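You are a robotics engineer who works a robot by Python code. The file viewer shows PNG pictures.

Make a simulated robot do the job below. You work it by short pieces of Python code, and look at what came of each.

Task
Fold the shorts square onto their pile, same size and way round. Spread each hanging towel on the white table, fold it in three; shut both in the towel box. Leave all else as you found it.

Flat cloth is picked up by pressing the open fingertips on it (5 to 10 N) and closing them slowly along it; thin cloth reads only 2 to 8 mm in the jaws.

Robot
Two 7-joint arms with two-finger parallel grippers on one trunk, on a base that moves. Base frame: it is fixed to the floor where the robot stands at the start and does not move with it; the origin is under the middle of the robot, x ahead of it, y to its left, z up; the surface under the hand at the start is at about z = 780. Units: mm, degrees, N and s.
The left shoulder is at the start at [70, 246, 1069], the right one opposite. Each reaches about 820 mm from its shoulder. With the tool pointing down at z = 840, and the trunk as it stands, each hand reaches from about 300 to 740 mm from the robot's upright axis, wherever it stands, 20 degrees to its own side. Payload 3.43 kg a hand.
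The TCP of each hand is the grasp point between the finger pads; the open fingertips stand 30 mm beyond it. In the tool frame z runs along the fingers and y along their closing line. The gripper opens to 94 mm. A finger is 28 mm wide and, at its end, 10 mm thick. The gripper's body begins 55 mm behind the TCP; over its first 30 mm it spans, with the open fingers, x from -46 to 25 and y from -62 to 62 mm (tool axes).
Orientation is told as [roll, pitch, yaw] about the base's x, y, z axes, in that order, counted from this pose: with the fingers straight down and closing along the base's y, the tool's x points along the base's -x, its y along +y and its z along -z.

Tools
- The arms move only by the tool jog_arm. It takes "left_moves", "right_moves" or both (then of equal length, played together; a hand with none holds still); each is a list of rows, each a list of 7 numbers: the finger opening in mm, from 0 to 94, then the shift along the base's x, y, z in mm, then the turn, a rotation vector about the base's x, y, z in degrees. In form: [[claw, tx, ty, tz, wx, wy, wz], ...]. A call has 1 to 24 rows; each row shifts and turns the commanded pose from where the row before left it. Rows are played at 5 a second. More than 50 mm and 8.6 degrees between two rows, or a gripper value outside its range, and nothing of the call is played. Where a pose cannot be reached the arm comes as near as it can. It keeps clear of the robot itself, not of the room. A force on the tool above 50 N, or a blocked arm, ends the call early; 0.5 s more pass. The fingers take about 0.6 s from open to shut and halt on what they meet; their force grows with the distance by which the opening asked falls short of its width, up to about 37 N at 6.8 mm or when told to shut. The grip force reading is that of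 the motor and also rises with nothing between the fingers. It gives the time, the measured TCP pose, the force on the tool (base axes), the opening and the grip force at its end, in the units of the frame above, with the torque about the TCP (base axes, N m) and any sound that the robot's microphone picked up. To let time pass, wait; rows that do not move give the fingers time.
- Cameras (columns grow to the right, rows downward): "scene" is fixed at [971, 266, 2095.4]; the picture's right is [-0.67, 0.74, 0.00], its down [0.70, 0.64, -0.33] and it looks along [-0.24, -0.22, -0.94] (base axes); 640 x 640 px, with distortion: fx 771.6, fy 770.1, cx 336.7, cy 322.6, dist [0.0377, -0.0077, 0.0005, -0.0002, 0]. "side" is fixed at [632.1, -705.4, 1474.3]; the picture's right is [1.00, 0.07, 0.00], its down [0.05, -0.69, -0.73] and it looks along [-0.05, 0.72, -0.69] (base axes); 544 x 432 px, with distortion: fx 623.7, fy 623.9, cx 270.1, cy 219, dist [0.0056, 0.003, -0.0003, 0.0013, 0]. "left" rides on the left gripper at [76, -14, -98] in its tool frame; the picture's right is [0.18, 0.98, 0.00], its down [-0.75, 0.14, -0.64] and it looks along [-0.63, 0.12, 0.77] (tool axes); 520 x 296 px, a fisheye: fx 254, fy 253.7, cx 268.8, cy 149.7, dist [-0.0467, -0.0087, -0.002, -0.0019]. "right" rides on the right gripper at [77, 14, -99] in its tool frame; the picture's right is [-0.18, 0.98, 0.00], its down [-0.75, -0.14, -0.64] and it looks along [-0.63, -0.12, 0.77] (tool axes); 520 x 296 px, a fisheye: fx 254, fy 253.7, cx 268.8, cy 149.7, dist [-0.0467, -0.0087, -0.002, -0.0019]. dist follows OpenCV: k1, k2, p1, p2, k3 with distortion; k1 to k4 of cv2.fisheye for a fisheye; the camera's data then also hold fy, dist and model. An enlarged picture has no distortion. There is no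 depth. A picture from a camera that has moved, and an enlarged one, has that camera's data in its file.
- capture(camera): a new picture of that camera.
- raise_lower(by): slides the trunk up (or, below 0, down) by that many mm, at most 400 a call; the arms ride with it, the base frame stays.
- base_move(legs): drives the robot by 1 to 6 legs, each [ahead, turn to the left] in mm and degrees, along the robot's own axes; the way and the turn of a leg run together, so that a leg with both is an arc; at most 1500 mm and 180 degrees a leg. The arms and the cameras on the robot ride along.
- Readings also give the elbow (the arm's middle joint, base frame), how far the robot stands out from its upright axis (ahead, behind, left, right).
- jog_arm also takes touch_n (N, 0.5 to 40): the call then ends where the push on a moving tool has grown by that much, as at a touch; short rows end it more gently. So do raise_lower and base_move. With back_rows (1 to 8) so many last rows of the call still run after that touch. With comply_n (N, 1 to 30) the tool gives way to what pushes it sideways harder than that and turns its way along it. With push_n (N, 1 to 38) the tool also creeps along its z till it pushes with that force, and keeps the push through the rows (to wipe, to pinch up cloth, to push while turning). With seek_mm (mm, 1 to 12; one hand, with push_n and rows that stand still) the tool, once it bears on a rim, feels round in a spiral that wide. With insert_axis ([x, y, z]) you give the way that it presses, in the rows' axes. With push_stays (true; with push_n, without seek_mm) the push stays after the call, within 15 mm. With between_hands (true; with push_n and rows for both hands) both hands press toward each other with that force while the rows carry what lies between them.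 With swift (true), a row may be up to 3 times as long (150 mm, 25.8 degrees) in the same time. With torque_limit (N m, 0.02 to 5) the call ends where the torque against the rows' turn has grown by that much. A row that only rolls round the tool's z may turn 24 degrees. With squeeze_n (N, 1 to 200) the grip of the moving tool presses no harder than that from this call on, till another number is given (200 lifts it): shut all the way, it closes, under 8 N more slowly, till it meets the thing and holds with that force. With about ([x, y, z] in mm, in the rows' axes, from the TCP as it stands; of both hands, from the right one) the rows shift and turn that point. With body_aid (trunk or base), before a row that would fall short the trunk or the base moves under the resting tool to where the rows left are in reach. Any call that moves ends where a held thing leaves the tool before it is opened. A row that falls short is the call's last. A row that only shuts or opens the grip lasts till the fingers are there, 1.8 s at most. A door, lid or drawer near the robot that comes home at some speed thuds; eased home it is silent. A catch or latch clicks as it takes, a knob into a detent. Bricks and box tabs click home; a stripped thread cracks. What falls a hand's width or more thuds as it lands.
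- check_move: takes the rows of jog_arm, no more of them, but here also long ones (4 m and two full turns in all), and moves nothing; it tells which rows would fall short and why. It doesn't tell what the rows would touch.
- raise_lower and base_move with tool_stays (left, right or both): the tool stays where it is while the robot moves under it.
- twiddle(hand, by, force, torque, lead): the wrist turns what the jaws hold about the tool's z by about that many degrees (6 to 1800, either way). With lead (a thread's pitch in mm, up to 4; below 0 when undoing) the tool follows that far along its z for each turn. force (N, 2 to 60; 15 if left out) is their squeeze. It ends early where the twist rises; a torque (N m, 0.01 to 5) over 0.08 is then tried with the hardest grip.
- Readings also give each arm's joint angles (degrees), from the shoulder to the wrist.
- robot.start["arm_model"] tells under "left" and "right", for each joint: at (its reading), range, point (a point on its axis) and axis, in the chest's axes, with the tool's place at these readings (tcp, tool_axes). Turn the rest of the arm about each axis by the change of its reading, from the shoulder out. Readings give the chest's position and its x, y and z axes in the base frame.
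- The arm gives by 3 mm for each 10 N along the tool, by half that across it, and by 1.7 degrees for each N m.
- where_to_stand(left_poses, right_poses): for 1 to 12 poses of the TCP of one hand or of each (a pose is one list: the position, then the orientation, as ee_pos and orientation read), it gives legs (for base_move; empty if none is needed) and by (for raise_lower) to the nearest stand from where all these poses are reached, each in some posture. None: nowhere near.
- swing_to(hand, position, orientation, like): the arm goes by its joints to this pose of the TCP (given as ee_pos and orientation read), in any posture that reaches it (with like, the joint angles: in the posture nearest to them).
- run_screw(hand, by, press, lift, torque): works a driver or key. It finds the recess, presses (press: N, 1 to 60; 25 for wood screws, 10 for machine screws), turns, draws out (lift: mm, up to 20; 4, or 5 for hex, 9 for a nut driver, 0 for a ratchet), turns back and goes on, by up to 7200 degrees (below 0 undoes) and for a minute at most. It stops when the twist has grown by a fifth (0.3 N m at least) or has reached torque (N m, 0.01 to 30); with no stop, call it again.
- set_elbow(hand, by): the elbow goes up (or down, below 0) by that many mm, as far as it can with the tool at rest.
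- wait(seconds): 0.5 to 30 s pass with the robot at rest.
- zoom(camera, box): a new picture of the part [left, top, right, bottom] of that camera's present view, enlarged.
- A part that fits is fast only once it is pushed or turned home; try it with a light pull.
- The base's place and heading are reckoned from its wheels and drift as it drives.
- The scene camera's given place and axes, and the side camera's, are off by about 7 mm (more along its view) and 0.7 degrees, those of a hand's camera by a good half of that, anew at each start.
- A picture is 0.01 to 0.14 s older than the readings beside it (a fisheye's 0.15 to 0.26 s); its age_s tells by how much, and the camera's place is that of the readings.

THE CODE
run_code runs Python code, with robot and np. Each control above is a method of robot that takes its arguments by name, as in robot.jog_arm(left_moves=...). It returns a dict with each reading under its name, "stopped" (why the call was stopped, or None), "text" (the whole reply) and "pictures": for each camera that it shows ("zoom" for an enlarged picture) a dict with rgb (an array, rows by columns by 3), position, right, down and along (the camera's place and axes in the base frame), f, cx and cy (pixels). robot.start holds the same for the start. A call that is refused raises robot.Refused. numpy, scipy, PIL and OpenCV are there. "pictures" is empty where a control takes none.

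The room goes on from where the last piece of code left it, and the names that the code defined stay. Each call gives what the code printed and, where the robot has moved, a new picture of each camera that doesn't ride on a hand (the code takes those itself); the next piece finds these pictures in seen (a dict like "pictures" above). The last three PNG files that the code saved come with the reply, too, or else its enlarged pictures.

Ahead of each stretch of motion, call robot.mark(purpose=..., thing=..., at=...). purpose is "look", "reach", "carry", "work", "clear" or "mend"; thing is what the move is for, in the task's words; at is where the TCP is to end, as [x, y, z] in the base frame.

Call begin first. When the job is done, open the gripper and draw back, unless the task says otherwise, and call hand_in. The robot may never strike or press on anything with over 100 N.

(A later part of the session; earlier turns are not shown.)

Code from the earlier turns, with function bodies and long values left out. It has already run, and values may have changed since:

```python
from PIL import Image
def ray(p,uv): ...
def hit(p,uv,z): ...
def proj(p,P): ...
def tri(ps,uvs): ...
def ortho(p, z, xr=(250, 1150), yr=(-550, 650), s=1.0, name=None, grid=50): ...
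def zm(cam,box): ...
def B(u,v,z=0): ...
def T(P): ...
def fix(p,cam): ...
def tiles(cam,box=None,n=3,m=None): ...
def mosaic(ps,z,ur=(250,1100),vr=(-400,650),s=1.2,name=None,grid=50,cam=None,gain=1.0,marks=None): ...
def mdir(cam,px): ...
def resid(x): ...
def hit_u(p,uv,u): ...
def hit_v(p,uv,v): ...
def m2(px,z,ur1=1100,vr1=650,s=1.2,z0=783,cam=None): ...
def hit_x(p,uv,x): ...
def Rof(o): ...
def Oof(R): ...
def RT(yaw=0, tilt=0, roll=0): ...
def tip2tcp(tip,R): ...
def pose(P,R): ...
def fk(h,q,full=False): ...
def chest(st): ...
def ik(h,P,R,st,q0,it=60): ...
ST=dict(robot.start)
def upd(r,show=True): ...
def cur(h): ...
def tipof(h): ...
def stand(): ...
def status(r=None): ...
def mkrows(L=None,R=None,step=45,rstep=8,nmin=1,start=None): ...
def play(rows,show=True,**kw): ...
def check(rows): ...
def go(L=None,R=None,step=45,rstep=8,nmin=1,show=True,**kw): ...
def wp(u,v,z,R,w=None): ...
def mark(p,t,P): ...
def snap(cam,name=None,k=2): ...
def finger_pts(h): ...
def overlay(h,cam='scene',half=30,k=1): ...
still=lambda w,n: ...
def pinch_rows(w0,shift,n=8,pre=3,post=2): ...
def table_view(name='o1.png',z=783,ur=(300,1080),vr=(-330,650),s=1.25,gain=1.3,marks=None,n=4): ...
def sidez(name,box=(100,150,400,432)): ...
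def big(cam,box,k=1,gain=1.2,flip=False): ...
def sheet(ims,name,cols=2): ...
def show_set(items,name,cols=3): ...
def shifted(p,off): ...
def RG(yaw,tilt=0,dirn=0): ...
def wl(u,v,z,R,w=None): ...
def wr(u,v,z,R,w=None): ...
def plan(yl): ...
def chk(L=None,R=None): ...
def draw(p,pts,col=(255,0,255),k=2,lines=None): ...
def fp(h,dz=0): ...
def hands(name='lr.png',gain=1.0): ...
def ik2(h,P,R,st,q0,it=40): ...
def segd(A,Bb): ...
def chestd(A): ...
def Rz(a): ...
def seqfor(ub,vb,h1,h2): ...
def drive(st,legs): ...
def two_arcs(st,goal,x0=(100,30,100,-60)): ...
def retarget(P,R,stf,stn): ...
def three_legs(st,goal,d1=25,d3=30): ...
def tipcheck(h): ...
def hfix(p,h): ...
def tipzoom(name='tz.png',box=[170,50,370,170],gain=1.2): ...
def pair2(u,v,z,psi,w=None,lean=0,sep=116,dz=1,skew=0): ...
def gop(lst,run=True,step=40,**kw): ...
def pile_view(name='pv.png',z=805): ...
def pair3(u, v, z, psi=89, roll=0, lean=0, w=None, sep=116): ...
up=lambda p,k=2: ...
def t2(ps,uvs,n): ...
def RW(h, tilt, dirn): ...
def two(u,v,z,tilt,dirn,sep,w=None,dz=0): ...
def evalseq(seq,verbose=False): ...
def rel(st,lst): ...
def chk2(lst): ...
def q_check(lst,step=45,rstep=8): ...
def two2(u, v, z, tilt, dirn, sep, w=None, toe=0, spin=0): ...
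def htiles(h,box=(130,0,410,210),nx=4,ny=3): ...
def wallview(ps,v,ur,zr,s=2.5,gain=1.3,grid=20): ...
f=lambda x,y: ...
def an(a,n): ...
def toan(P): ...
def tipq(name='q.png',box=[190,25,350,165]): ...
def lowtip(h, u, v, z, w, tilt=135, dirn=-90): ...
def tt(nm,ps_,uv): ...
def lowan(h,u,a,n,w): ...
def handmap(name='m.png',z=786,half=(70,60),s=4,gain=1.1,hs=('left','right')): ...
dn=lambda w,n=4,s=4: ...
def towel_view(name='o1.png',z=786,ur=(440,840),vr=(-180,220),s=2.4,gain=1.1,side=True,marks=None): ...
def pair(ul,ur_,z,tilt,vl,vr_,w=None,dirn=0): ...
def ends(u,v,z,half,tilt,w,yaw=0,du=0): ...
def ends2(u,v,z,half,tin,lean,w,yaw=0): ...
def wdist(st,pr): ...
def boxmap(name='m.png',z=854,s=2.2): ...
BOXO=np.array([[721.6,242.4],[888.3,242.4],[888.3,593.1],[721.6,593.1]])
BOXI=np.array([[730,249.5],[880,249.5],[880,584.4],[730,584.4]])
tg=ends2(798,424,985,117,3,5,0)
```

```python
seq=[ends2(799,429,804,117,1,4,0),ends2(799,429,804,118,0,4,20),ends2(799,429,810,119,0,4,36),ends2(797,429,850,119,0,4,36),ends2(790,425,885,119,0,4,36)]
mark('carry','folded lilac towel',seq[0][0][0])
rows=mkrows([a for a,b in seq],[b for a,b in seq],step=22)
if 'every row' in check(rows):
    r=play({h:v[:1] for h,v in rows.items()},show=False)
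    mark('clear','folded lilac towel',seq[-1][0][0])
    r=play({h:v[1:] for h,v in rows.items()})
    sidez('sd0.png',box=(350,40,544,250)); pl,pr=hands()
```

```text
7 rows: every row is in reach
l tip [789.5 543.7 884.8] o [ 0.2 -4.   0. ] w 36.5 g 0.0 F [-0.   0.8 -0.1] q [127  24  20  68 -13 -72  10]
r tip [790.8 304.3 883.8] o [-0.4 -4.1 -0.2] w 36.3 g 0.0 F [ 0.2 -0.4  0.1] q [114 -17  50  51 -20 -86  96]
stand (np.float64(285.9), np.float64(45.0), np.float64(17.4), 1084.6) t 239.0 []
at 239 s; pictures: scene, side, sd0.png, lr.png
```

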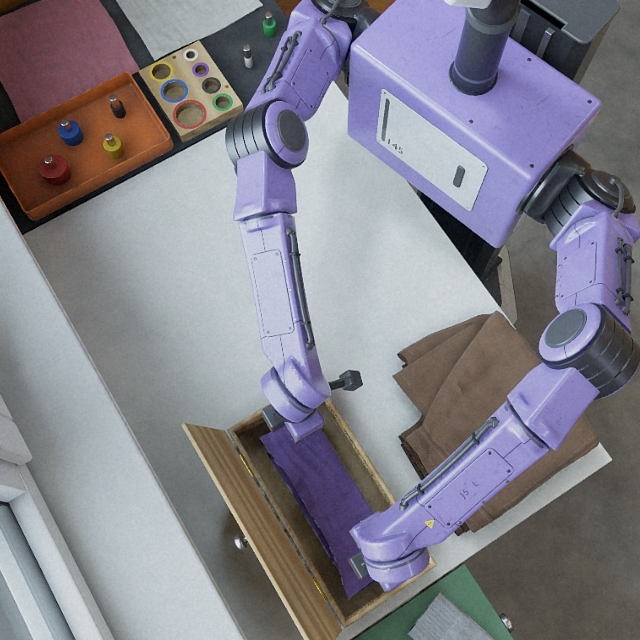

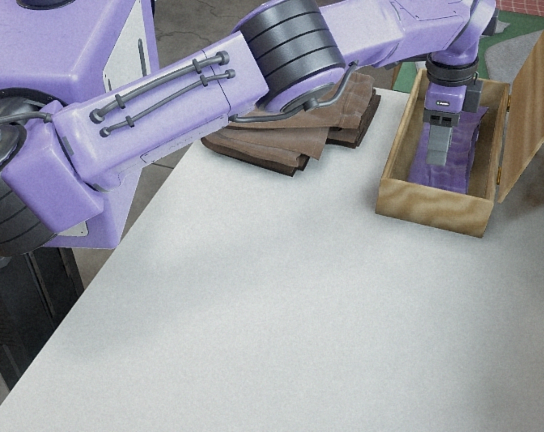

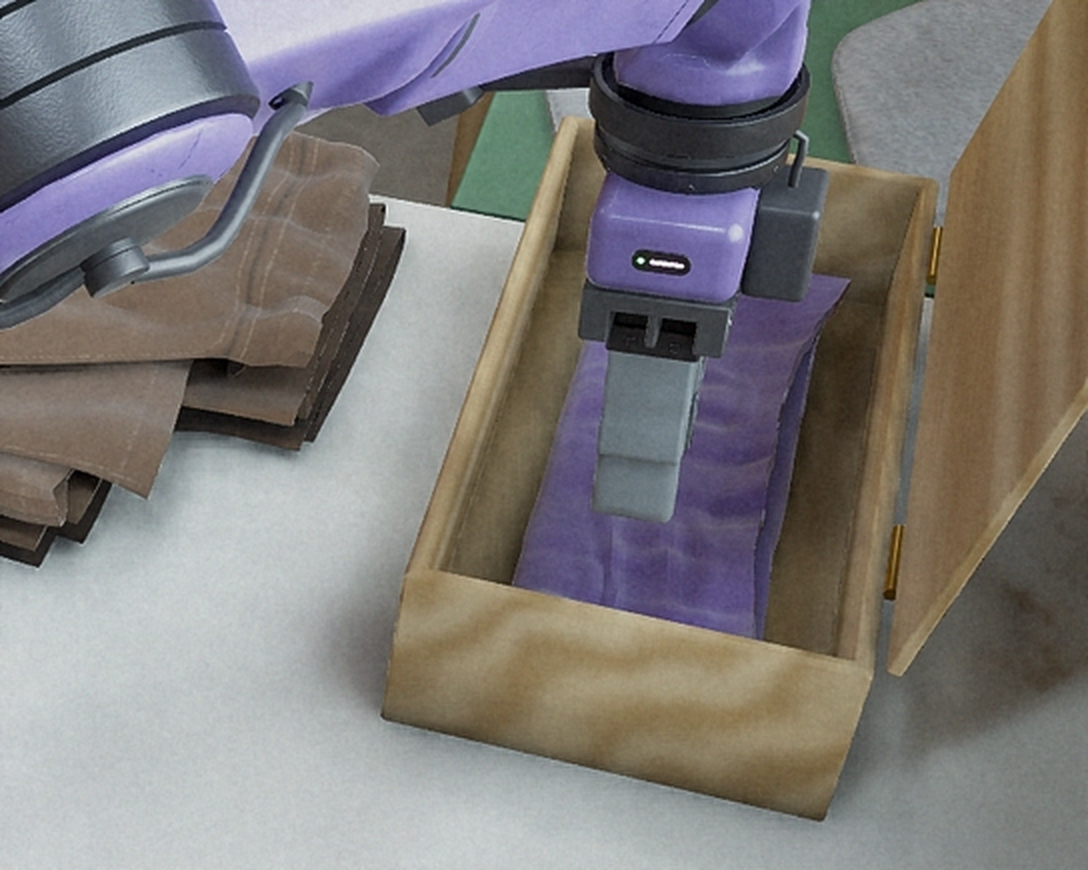

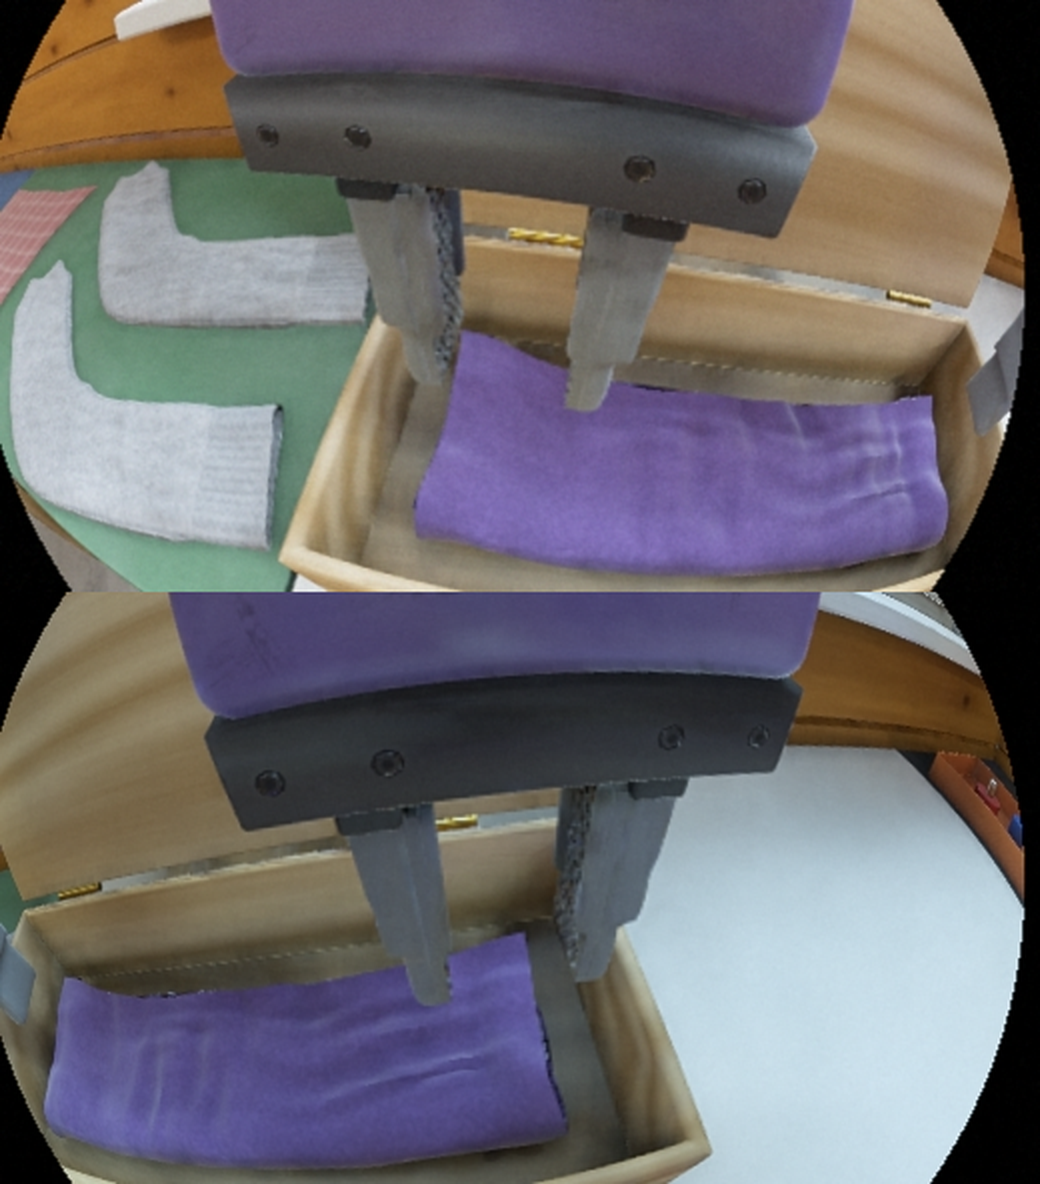

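```python
st0=stand(); print(st0)
def tealposes(dirn=-88,tilt=135,back=0,dz=0,w=44):
    o=[]
    for h,u,v in (('left',678,-668),('right',430,-676)):
        R=RW(h,tilt,dirn); d=B(np.cos(np.radians(dirn)),np.sin(np.radians(dirn)),0)
        o.append((tip2tcp(B(u,v,1092+dz)-back*d,R),R,w))
    return tuple(o)
def relpose(st,x,y,z,tilt,dirn_rel,sep,w):
    a=np.radians(st[2]); return two(st[0]+x*np.cos(a)-y*np.sin(a),st[1]+x*np.sin(a)+y*np.cos(a),z,tilt,st[2]+dirn_rel,sep,w)
for S_ in [(170,-15,-71),(150,-40,-69),(120,-80,-67),(100,-120,-63)]:
    for dirn in (-88,-78):
        st=S_+(st0[3],)
        sq=[relpose(st,560,40,990,45,0,280,40),tealposes(dirn,135,80,-45),tealposes(dirn),tealposes(dirn,135,-15,12)]
        print(S_,dirn,wdist(st,sq[2]),evalseq([(st,x) for x in sq]),end=' | '); chk2(rel(st,sq))
```

```text
(np.float64(285.9), np.float64(45.0), np.float64(17.4), 1084.6)
(170, -15, -71) -88 [587, 606] (0, 227, 162) | 6 left hand would fall short: row 3, 4, 5, 6 (row 3: joint 5 at its end (1 is at the shoulder); short by 21.0 mm and 10.0 degrees; another posture of the arm reaches the last pose; with body_aid the robot looks for a place from which the rows are in reach)
(170, -15, -71) -78 [579, 587] (0, 234, 162) | 6 every row is in reach
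(150, -40, -69) -88 [582, 599] (0, 245, 162) | 6 left hand would fall short: row 3, 4, 5, 6 (row 3: joint 5 at its end (1 is at the shoulder); short by 21.0 mm and 11.0 degrees; another posture of the arm reaches the last pose; with body_aid the robot looks for a place from which the rows are in reach)
(150, -40, -69) -78 [573, 580] (0, 231, 162) | 6 left hand would fall short: row 3, 4, 5, 6 (row 3: joint 5 at its end (1 is at the shoulder); short by 14.0 mm and 8.0 degrees; another posture of the arm reaches the last pose; with body_aid the robot looks for a place from which the rows are in reach)
(120, -80, -67) -88 [572, 595] (0, 244, 162) | 6 left hand would fall short: row 3, 4, 5, 6 (row 3: joint 5 at its end (1 is at the shoulder); short by 22.0 mm and 11.0 degrees; another posture of the arm reaches the last pose; with body_aid the robot looks for a place from which the rows are in reach)
(120, -80, -67) -78 [561, 574] (0, 225, 162) | 6 left hand would fall short: row 3, 4, 5, 6 (row 3: joint 5 at its end (1 is at the shoulder); short by 16.0 mm and 9.0 degrees; another posture of the arm reaches the last pose; with body_aid the robot looks for a place from which the rows are in reach)
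(100, -120, -63) -88 [566, 579] (0, 242, 162) | 6 left hand would fall short: row 3, 4, 5, 6 (row 3: joint 5 at its end (1 is at the shoulder); short by 20.0 mm and 11.0 degrees; another posture of the arm reaches the last pose; with body_aid the robot looks for a place from which the rows are in reach)
(100, -120, -63) -78 [554, 557] (18, 221, 162) | 6 left hand would fall short: row 3, 4, 5, 6 (row 3: joint 5 at its end (1 is at the shoulder); short by 18.0 mm and 10.0 degrees; another posture of the arm reaches the last pose; with body_aid the robot looks for a place from which the rows are in reach)
at 239 s; pictures: scene, side
```

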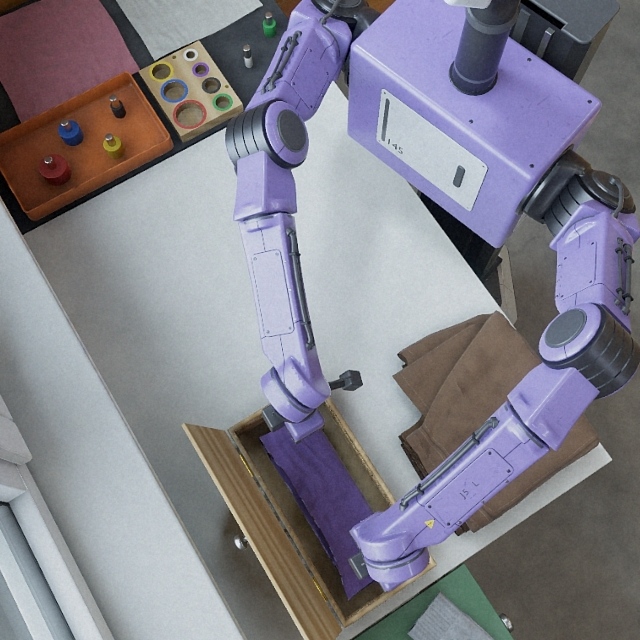

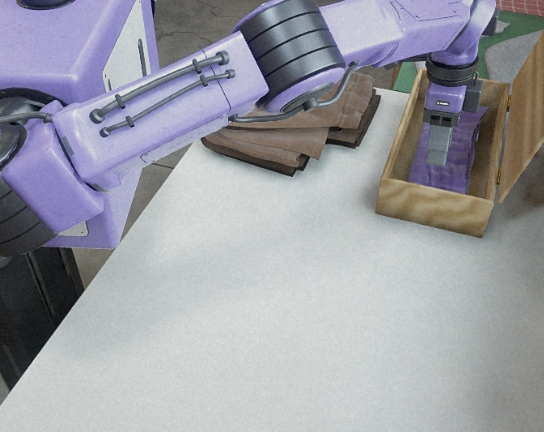

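```python
def tealp(dl,dr,tilt=135,back=0,dz=0,w=44):
    return (tealposes(dl,tilt,back,dz,w)[0],tealposes(dr,tilt,back,dz,w)[1])
def relp(st,x,y,z,tilt,toe,sep,w,dirn_rel=0):
    a=np.radians(st[2]); return two2(st[0]+x*np.cos(a)-y*np.sin(a),st[1]+x*np.sin(a)+y*np.cos(a),z,tilt,st[2]+dirn_rel,sep,w,toe=toe)
for S_ in [(170,-15,-71),(150,-40,-69),(150,-40,-72),(120,-80,-68)]:
    st=S_+(st0[3],)
    for dl,dr in ((-84,-84),(-80,-84)):
        sq=[relp(st,580,40,990,50,-12,280,40),tealp(-62,-78,100,100,-70),tealp(dl,dr,135,70,-42),tealp(dl,dr),tealp(dl,dr,135,-15,12)]
        print(S_,dl,dr,wdist(st,sq[3]),end=' | '); t=q_check(rel(st,sq),step=60,rstep=10)
st=(150,-40,-70,st0[3]); sq=[relp(st,580,40,990,50,-12,280,40),tealp(-62,-78,100,100,-70),tealp(-82,-84,135,70,-42),tealp(-82,-84)]
evalseq([(st,x) for x in sq],True)
```

```text
(170, -15, -71) -84 -84 [583, 598] | 25 rows: every row is in reach
(170, -15, -71) -80 -84 [580, 598] | 24 rows: every row is in reach
(150, -40, -69) -84 -84 [578, 591] | 25 rows: every row is in reach
(150, -40, -69) -80 -84 [575, 591] | 24 rows: every row is in reach
(150, -40, -72) -84 -84 [566, 603] | 25 rows: every row is in reach
(150, -40, -72) -80 -84 [563, 603] | 24 rows: every row is in reach
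(120, -80, -68) -84 -84 [563, 590] | 25 rows: every row is in reach
(120, -80, -68) -80 -84 [559, 590] | 24 rows: every row is in reach
(150, -40, -70, 1084.6) [168. -17.  11. 121. -90. -12.  34.] [141.  19.  47. 114. -87. -70.  37.] [0, 0] 210 132 elbow z 1347.0 1290.0
(150, -40, -70, 1084.6) [ 136.   12.    8.  112. -150.  -92.  102.] [ 127.  -21.   43.   95. -104. -112.   88.] [0, 0] 157 132 elbow z 1267.0 1228.0
(150, -40, -70, 1084.6) [ 111.   17.    5.   78. -162. -127.  140.] [  98.  -21.   38.   62. -125. -143.   95.] [0, 0] 235 132 elbow z 1156.0 1100.0
(150, -40, -70, 1084.6) [ 107.    5.   -4.   59. -156. -108.  140.] [  98.  -21.   35.   48. -139. -119.   81.] [0, 0] 227 132 elbow z 1140.0 1097.0
at 239 s; pictures: scene, side
```

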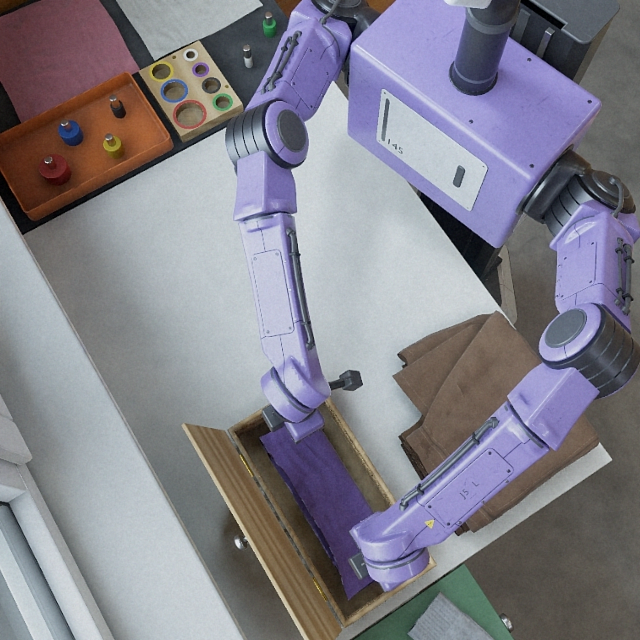

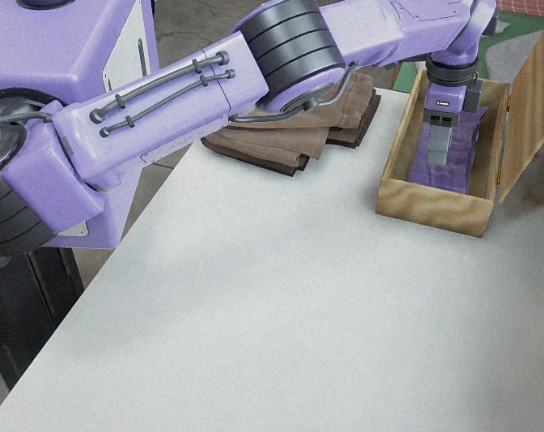

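```python
rd=relp(stand(),580,40,1000,50,-12,280,44)
mark('reach','teal hanging towel',B(678,-600,1045))
rows=mkrows([rd[0]],[rd[1]],step=45,rstep=8.5)
if 'every row' in check(rows):
    r=play(rows)
    if not r['stopped']:
        legs=[[-195,12],[45,-99]]; print(drive(stand(),legs)[-1])
        r=upd(robot.base_move(legs=legs)); pl,pr=hands()
```

```text
13 rows: every row is in reach
l tip [786.2 390.8 999.9] o [ 50.    0.  -60.5] w 42.6 g 0.0 F [-2.1  2.1  2.4] q [167  -8  14 120 -86 -21  29]
r tip [870.  122.8 999.6] o [-49.9   0.2  95.1] w 42.2 g 0.2 F [-0.3 -3.4  2.5] q [141  20  48 113 -86 -72  36]
stand (np.float64(286.2), np.float64(45.1), np.float64(17.4), 1084.6) t 242.9 []
[144.75976564 -45.81381148 -69.6       ]
l tip [ 545.5 -502.   999.6] o [ 5.030e+01  1.000e-01 -1.444e+02] w 42.6 g 0.1 F [1.4 2.4 2.5] q [167  -8  14 120 -88 -21  30]
r tip [ 288.8 -615.3  999.2] o [-49.9   0.2  11.5] w 42.2 g 0.1 F [-3.8 -0.   2.7] q [141  20  48 113 -86 -72  36]
stand (np.float64(146.7), np.float64(-43.3), np.float64(-66.2), 1084.6) t 248.7 []
at 249 s; pictures: scene, side, lr.png
```

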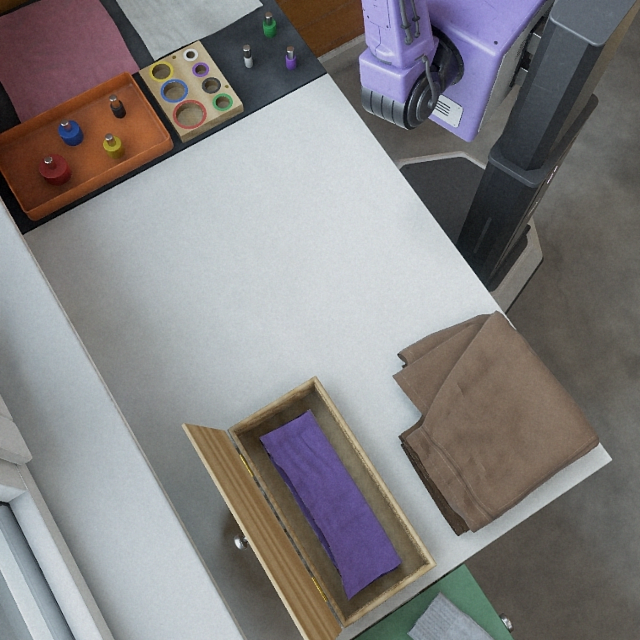

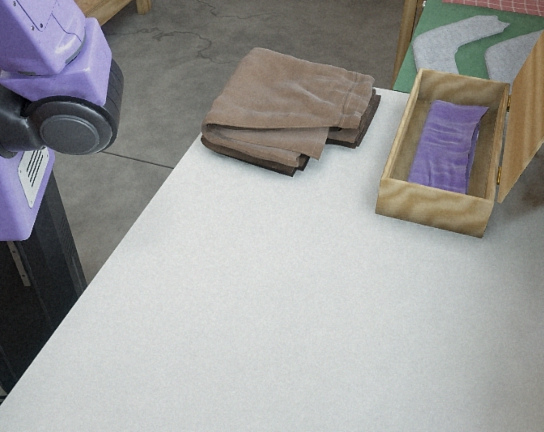

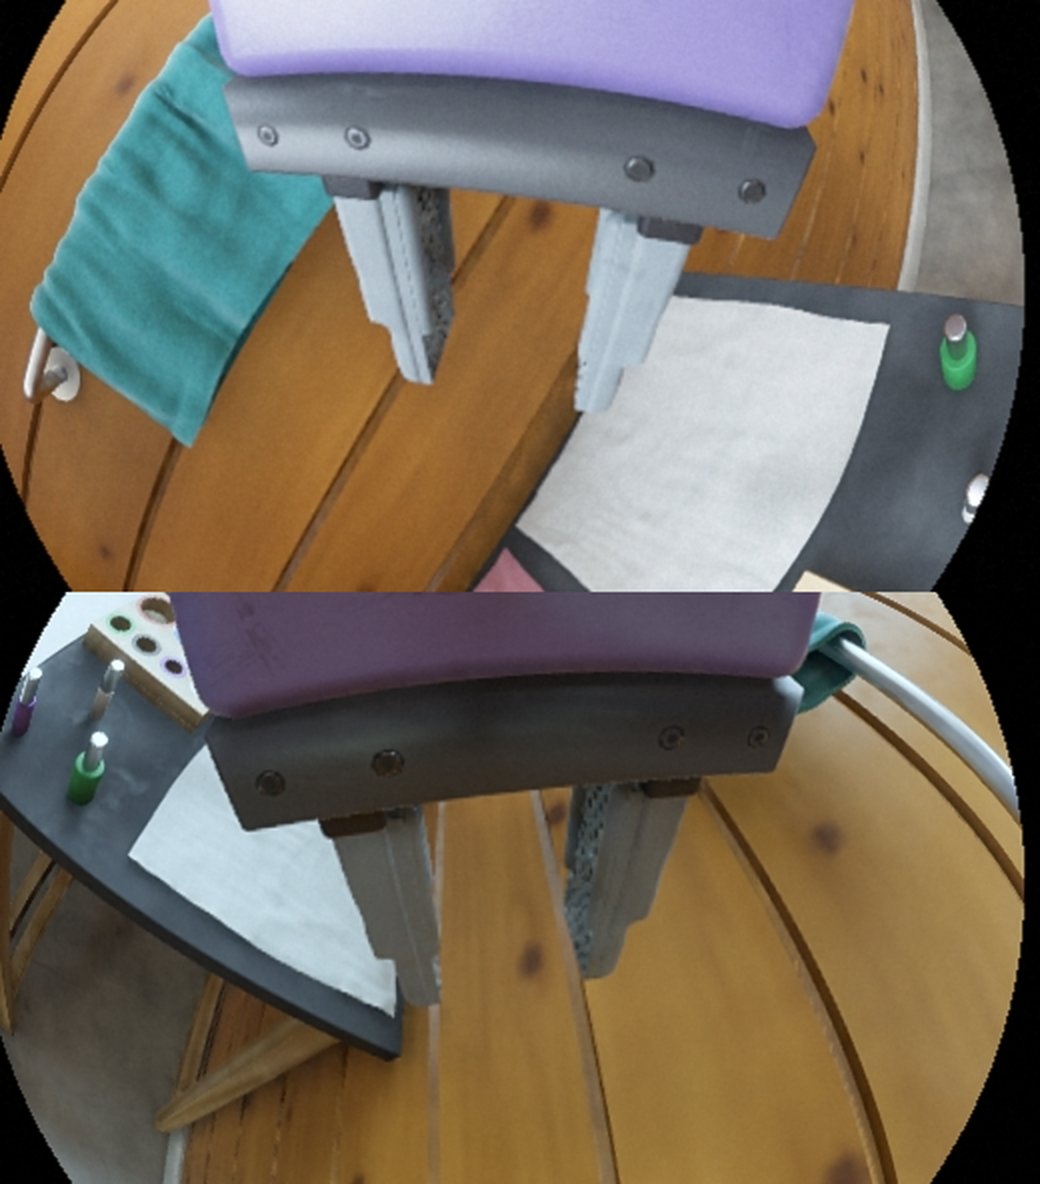

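```python
full=lambda h:[hfix(zm(h,b),h) for b in ([0,0,200,200],[160,0,360,200],[320,0,520,200],[0,96,200,296],[160,96,360,296],[320,96,520,296])]
fL0=full('left');fR0=full('right')
plf=hfix(pl,'left');prf=hfix(pr,'right')
for nm,a,b in (('white cloth corner',(889,324),(129,855-592)),('green top',(956,322),(99,738-592)),('knot',(541,214),(531,960-592))):
    X,e=tri([plf,prf],[f(*a),f(*b)]); print(nm,T(X).round(1),e)
ts_=tiles('scene',box=[60,0,340,140],n=2)
a=mosaic(ts_,784,ur=(330,760),vr=(-800,-280),s=1.3,cam='scene',gain=1.2);b=mosaic(fL0,781,ur=(330,760),vr=(-800,-280),s=1.3);c_=mosaic(fR0,781,ur=(330,760),vr=(-800,-280),s=1.3)
Image.fromarray(np.hstack([a,b,c_])).save('m.png')
Image.fromarray(wallview(fL0,-670,(360,800),(1000,1260),gain=1.1)).save('m2.png'); print(T(plf['position']),T(prf['position']))
```

```text
white cloth corner [ 413.2 -485.2  783.3] [3.2, 3.2]
green top [ 430.4 -421.1  836.4] [2.7, 2.7]
knot [ 420.5 -756.3  909.5] [4.2, 4.2]
[ 548.50058532 -365.88868511 1072.95444205] [ 187.29464297 -524.1739512  1072.34608005]
at 249 s; pictures: m2.png
```

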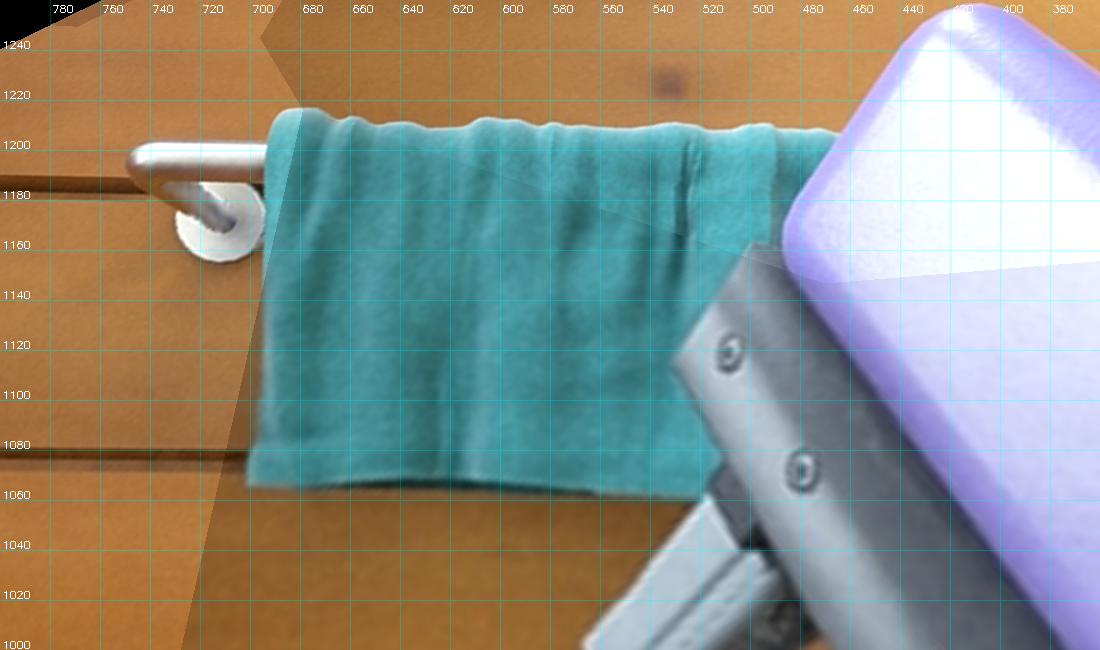

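View /workdir/runs/start0/m.png

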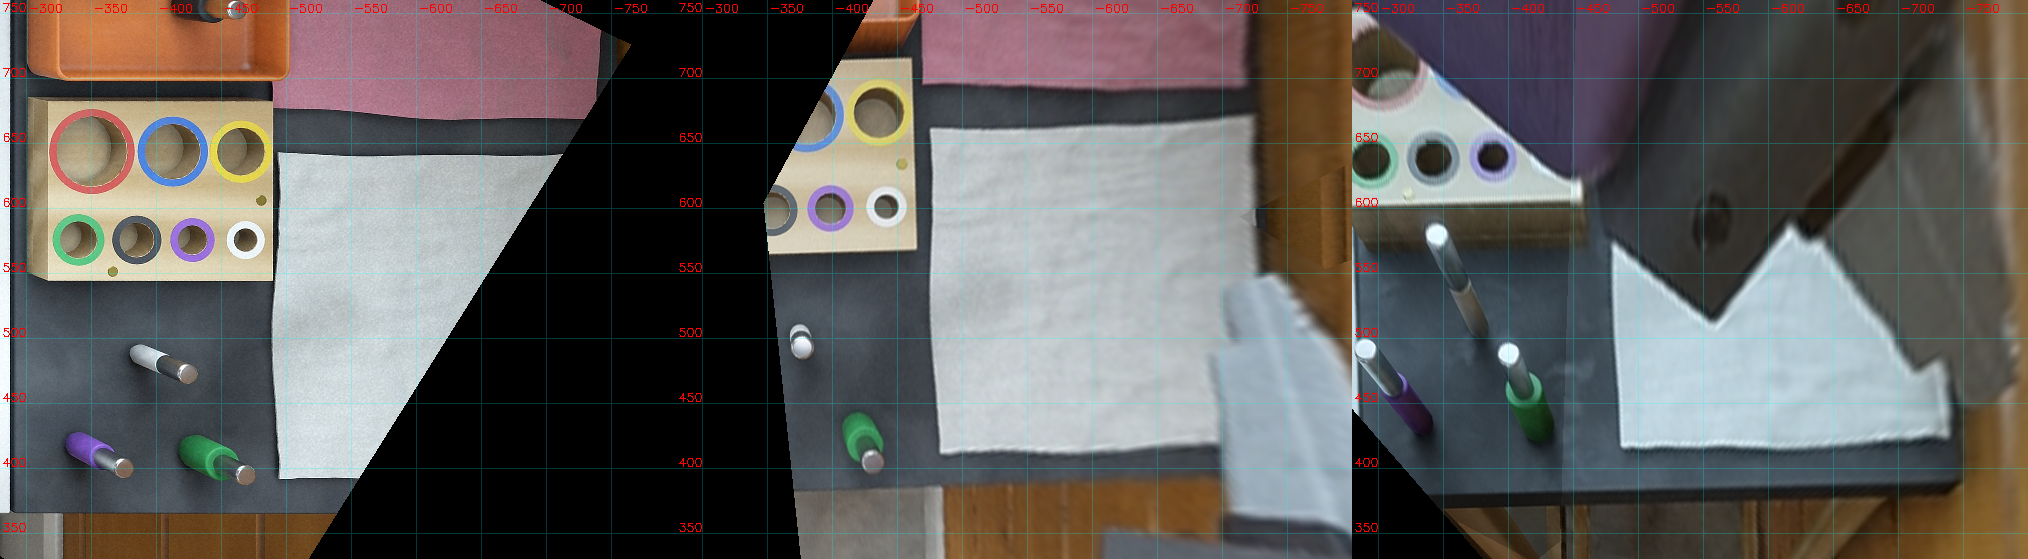

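```python
p1=fix(snap('side'),'side');p0=fix(snap('scene'),'scene')
for h,v in (('left',156),('right',-97)):
    R=RW(h,46,0); W=B(520,v,796)-220*R[:,2]+B(-2,-7,3); print(h,T(W).round(),proj(p1,W).round(),round(np.linalg.norm(W-p1['position'])/624,2),proj(p0,W).round(),round(np.linalg.norm(W-p0['position'])/771,2))
def tealp2(ul,vl,ur_,vr_,z,dl,dr,tl,tr,w): return (wp(ul,vl,z,RW('left',tl,dl),w),wp(ur_,vr_,z,RW('right',tr,dr),w))
m1=tealp2(640,-560,385,-600,1040,-60,-76,98,98,44)
p1_=tealp2(672,-595,430,-603,1068,-82,-85,132,132,44)
g1=tealp2(680,-680,436,-688,1095,-84,-86,135,135,44)
print(wdist(stand(),g1)); q_check([m1,p1_,g1],rstep=8.5); evalseq([(stand(),x) for x in (m1,p1_,g1)],True)
```

```text
left [360. 149. 952.] [132. 114.] 1.52 [472. 200.] 1.69
right [ 360. -104.  952.] [ 29. 228.] 1.27 [387.  88.] 1.81
[599, 595]
14 rows: every row is in reach
(np.float64(146.7), np.float64(-43.3), np.float64(-66.2), 1084.6) [ 139.   12.   11.  114. -150.  -86.   96.] [ 134.  -13.   40.  105. -107. -107.   88.] [0, 0] 197 166 elbow z 1282.0 1262.0
(np.float64(146.7), np.float64(-43.3), np.float64(-66.2), 1084.6) [ 115.   11.    2.   79. -162. -120.  140.] [ 107.  -21.   35.   70. -110. -146.   99.] [0, 0] 226 166 elbow z 1176.0 1138.0
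(np.float64(146.7), np.float64(-43.3), np.float64(-66.2), 1084.6) [ 100.    1.   -6.   46. -159. -100.  140.] [ 100.  -21.   28.   48. -129. -120.   83.] [0, 0] 219 166 elbow z 1108.0 1105.0
at 249 s; pictures: scene, side
```

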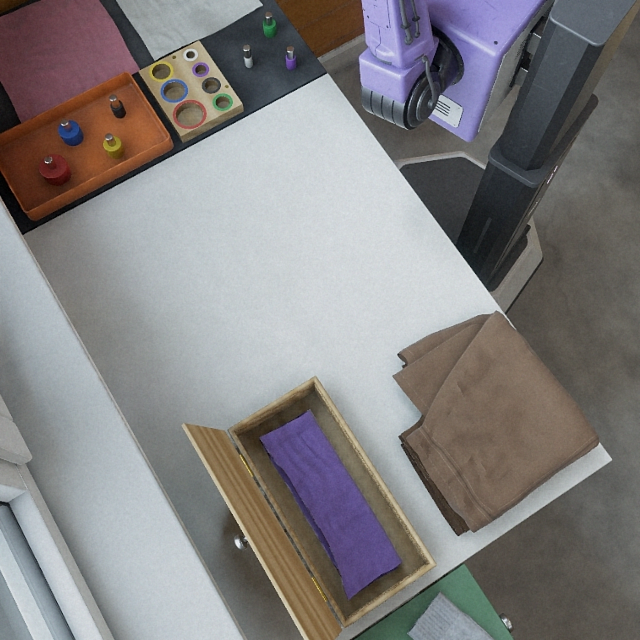

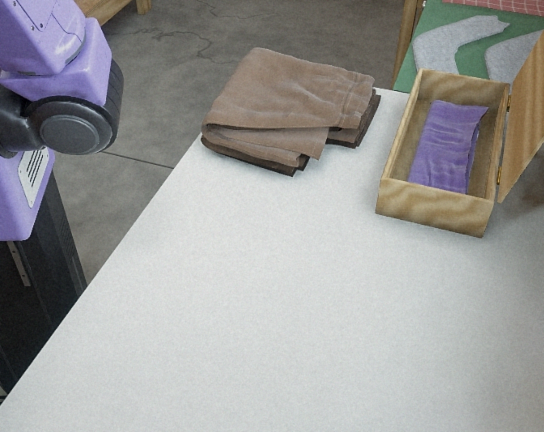

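```python
p1_=tealp2(674,-598,432,-606,1064,-83,-86,132,132,46)
mark('reach','teal hanging towel',p1_[0][0])
rows=mkrows([m1[0],p1_[0]],[m1[1],p1_[1]],step=40,rstep=8)
if 'every row' in check(rows):
    r=play(rows); print(T(ST['left_elbow']),T(ST['right_elbow']))
    tL1=htiles('left',box=(150,0,430,210));tR1=htiles('right',box=(110,0,390,210))
    Image.fromarray(np.vstack([wallview(tL1,-668,(360,780),(1020,1240),gain=1.1),wallview(tR1,-668,(360,780),(1020,1240),gain=1.1)])).save('m2.png')
    zl1,zr1=tipq(box=[180,0,360,160])
```

```text
13 rows: every row is in reach
l tip [ 673.4 -598.5 1064.1] o [ 1.320e+02 -1.000e-01  1.869e+02] w 45.4 g 0.0 F [3.4 5.1 5.6] q [ 113    8   -1   77 -158 -121  144]
r tip [ 432.2 -605.1 1065.3] o [-132.1    0.     4. ] w 45.2 g 0.1 F [-9.5  1.   8. ] q [ 102  -17   41   67 -119 -146   94]
stand (np.float64(146.5), np.float64(-43.3), np.float64(-66.2), 1084.7) t 252.8 []
[ 547.44086591 -243.96413329 1171.        ] [ 153.17989821 -411.91736888 1119.        ]
at 253 s; pictures: scene, side, m2.png, q.png
```

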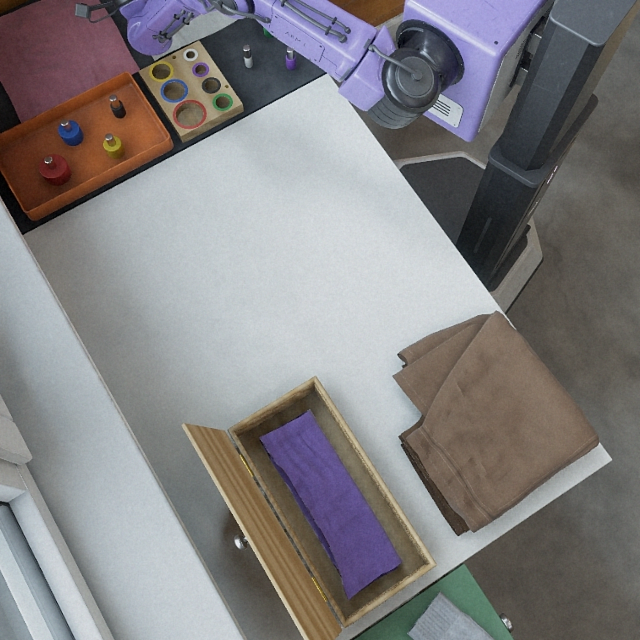

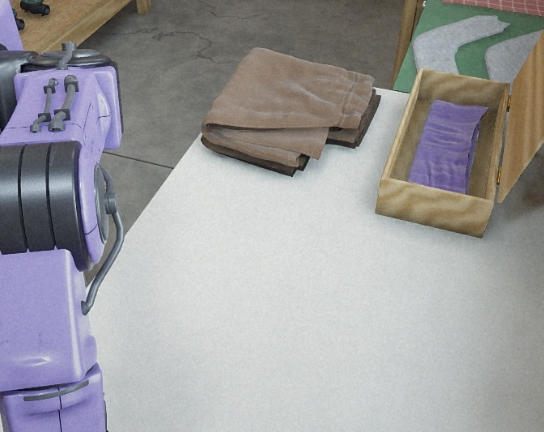

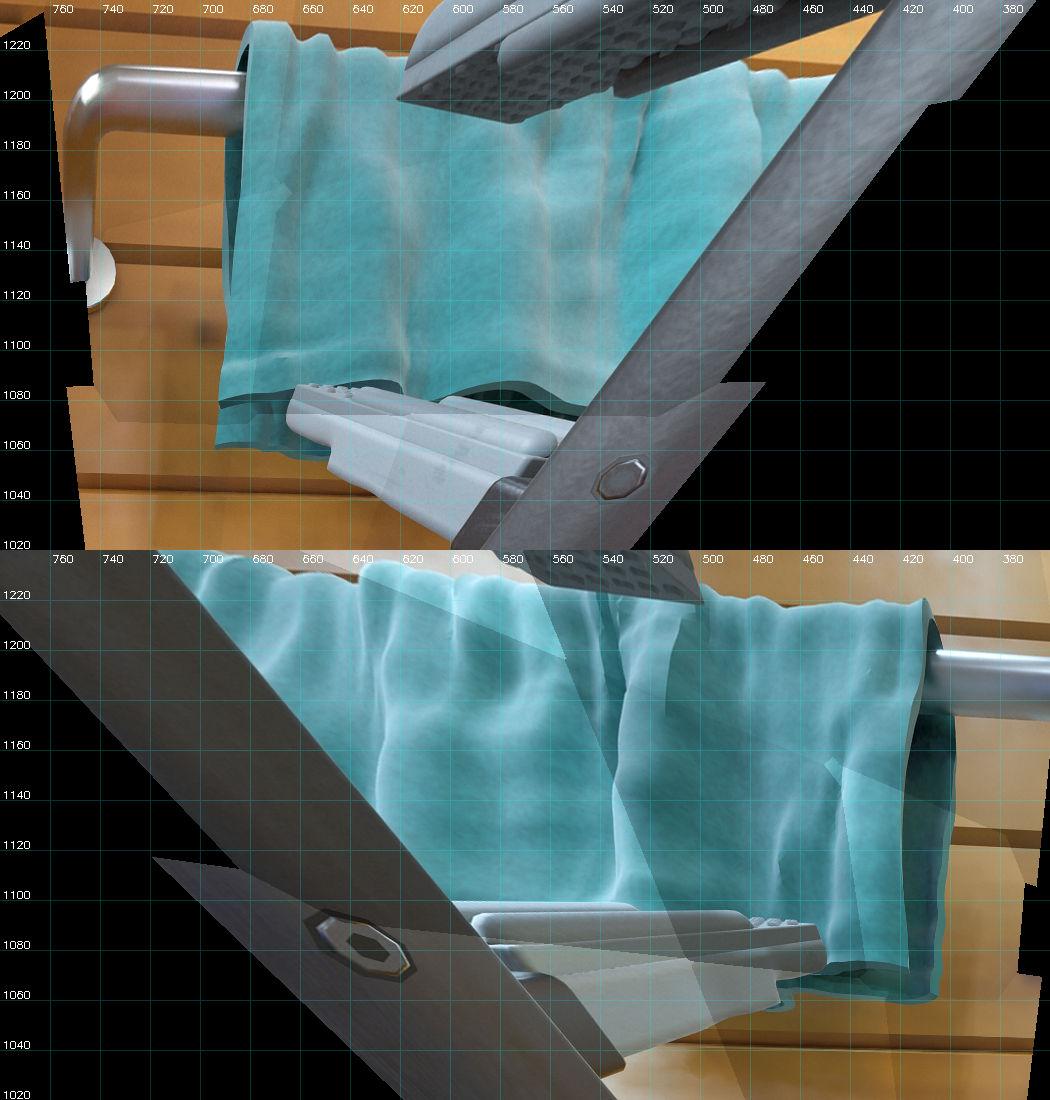

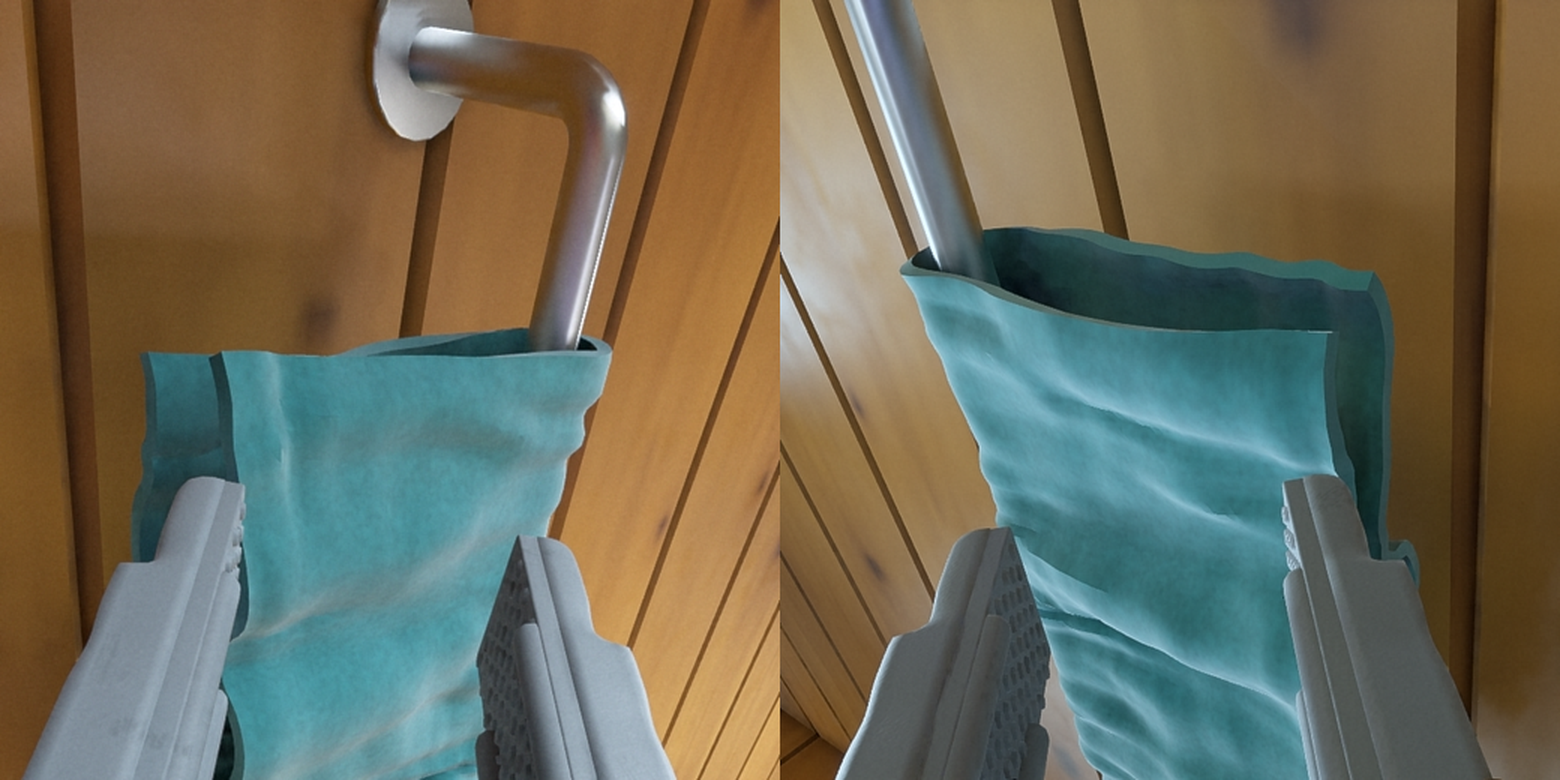

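```python
def rayline(p,uv,z):
    return T(hit(p,np.array(uv)/1.5,z).reshape(3)).round(1)
o0=plf['position']; d0=B(701.5,-670,1066)-o0; d0/=np.linalg.norm(d0)
d1=ray(zl1,np.array((216,353))/1.5)[0]; o1=zl1['position']
A_=np.zeros((3,3));b_=np.zeros(3)
for o_,d_ in ((o0,d0),(o1,d1)):
    M_=np.eye(3)-np.outer(d_,d_);A_+=M_;b_+=M_@o_
X=np.linalg.solve(A_,b_); print('L front corner',T(X).round(1),np.linalg.norm((np.eye(3)-np.outer(d0,d0))@(X-o0)))
print(T(zl1['position']).round(),T(zr1['position']).round())
for z in (1060,1064,1068):
    print(z,'L front',[rayline(zl1,q,z) for q in ((216,353),(224,400),(227,450))],'back',[rayline(zl1,q,z) for q in ((144,353),(150,400),(143,470))])
    print(z,'R front',[rayline(zr1,q,z) for q in ((553,332),(550,390),(562,455))],'back',[rayline(zr1,q,z) for q in ((592,280),(607,340),(605,430))])
for tl in (135,140,145):
    g_=(lowtip('left',678,-668,1072,44,tl,-84),lowtip('right',430,-672,1070,44,tl,-86)); g0=(lowtip('left',678,-640,1054,44,tl,-84),lowtip('right',430,-644,1052,44,tl,-86))
    g1=(lowtip('left',678,-666,1055,44,tl,-84),lowtip('right',430,-670,1053,44,tl,-86))
    print(tl,wdist(stand(),g1),wdist(stand(),g_),end=' '); q_check([g0,g1,g_],step=20)
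```

```text
L front corner [ 695.5 -654.9 1067.8] 2.079819761109599
[ 744. -501.  967.] [ 345. -525.  968.]
1060 L front [array([ 701.1, -640.3, 1060. ]), array([ 693.5, -637.8, 1060. ]), array([ 684.4, -636.8, 1060. ])] back [array([ 694.8, -665.6, 1060. ]), array([ 685.9, -664.1, 1060. ]), array([ 669.6, -668.4, 1060. ])]
1060 R front [array([ 408.5, -651.8, 1060. ]), array([ 417.9, -649.1, 1060. ]), array([ 431.8, -650.6, 1060. ])] back [array([ 405. , -664.9, 1060. ]), array([ 417.5, -668.4, 1060. ]), array([ 434.6, -665.6, 1060. ])]
1064 L front [array([ 699.2, -646.3, 1064. ]), array([ 691.3, -643.7, 1064. ]), array([ 681.9, -642.6, 1064. ])] back [array([ 692.7, -672.6, 1064. ]), array([ 683.4, -671.1, 1064. ]), array([ 666.4, -675.6, 1064. ])]
1064 R front [array([ 411.3, -657.4, 1064. ]), array([ 421.1, -654.6, 1064. ]), array([ 435.6, -656.1, 1064. ])] back [array([ 407.6, -671. , 1064. ]), array([ 420.6, -674.7, 1064. ]), array([ 438.5, -671.8, 1064. ])]
1068 L front [array([ 697.4, -652.2, 1068. ]), array([ 689.1, -649.5, 1068. ]), array([ 679.3, -648.4, 1068. ])] back [array([ 690.5, -679.7, 1068. ]), array([ 680.9, -678.1, 1068. ]), array([ 663.2, -682.7, 1068. ])]
1068 R front [array([ 414.1, -662.9, 1068. ]), array([ 424.3, -660. , 1068. ]), array([ 439.4, -661.6, 1068. ])] back [array([ 410.2, -677.1, 1068. ]), array([ 423.8, -681. , 1068. ]), array([ 442.5, -677.9, 1068. ])]
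135 [578, 579] [575, 575] 5 rows: every row is in reach
140 [594, 590] [591, 586] 5 rows: every row is in reach
145 [611, 603] [607, 598] 5 rows: every row is in reach
at 253 s; pictures: scene, side
```

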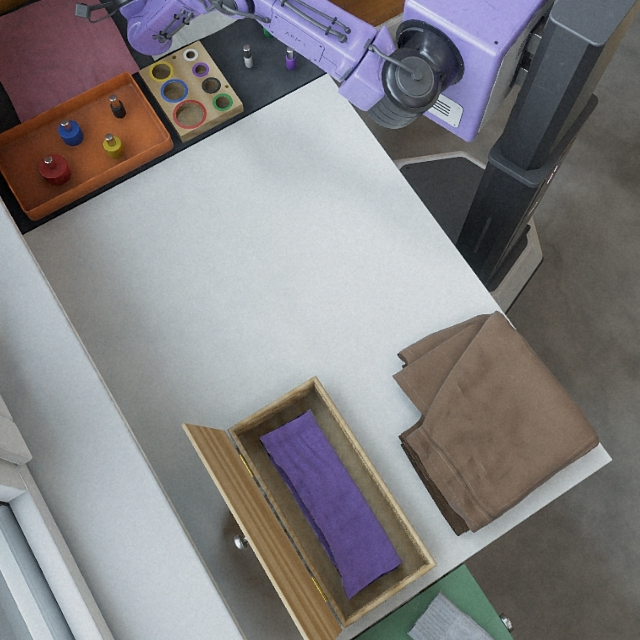

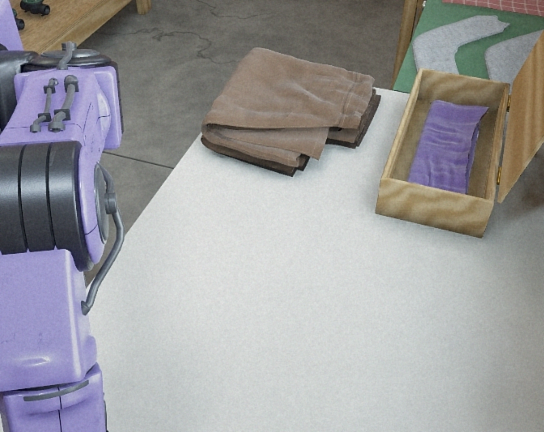

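```python
g0=(lowtip('left',679,-657,1052,40,143,-85),lowtip('right',430,-661,1050,40,143,-87))
mark('reach','teal hanging towel',g0[0][0])
r=gop([g0],step=20)
zl2,zr2=tipq(box=[180,10,360,170])
```

```text
3 rows: every row is in reach
l tip [ 677.9 -641.3 1064.4] o [ 1.431e+02 -1.000e-01  1.850e+02] w 39.5 g 0.0 F [3.9 4.8 5.6] q [  95    1   -8   45 -146 -117  150]
r tip [ 429.2 -645.3 1061.9] o [-1.427e+02 -1.000e-01  3.000e+00] w 39.1 g 0.0 F [-9.5  1.4  8. ] q [  92  -20   32   47 -131 -137   91]
stand (np.float64(146.5), np.float64(-43.5), np.float64(-66.2), 1082.8) t 254.4 []
at 254 s; pictures: scene, side, q.png
```

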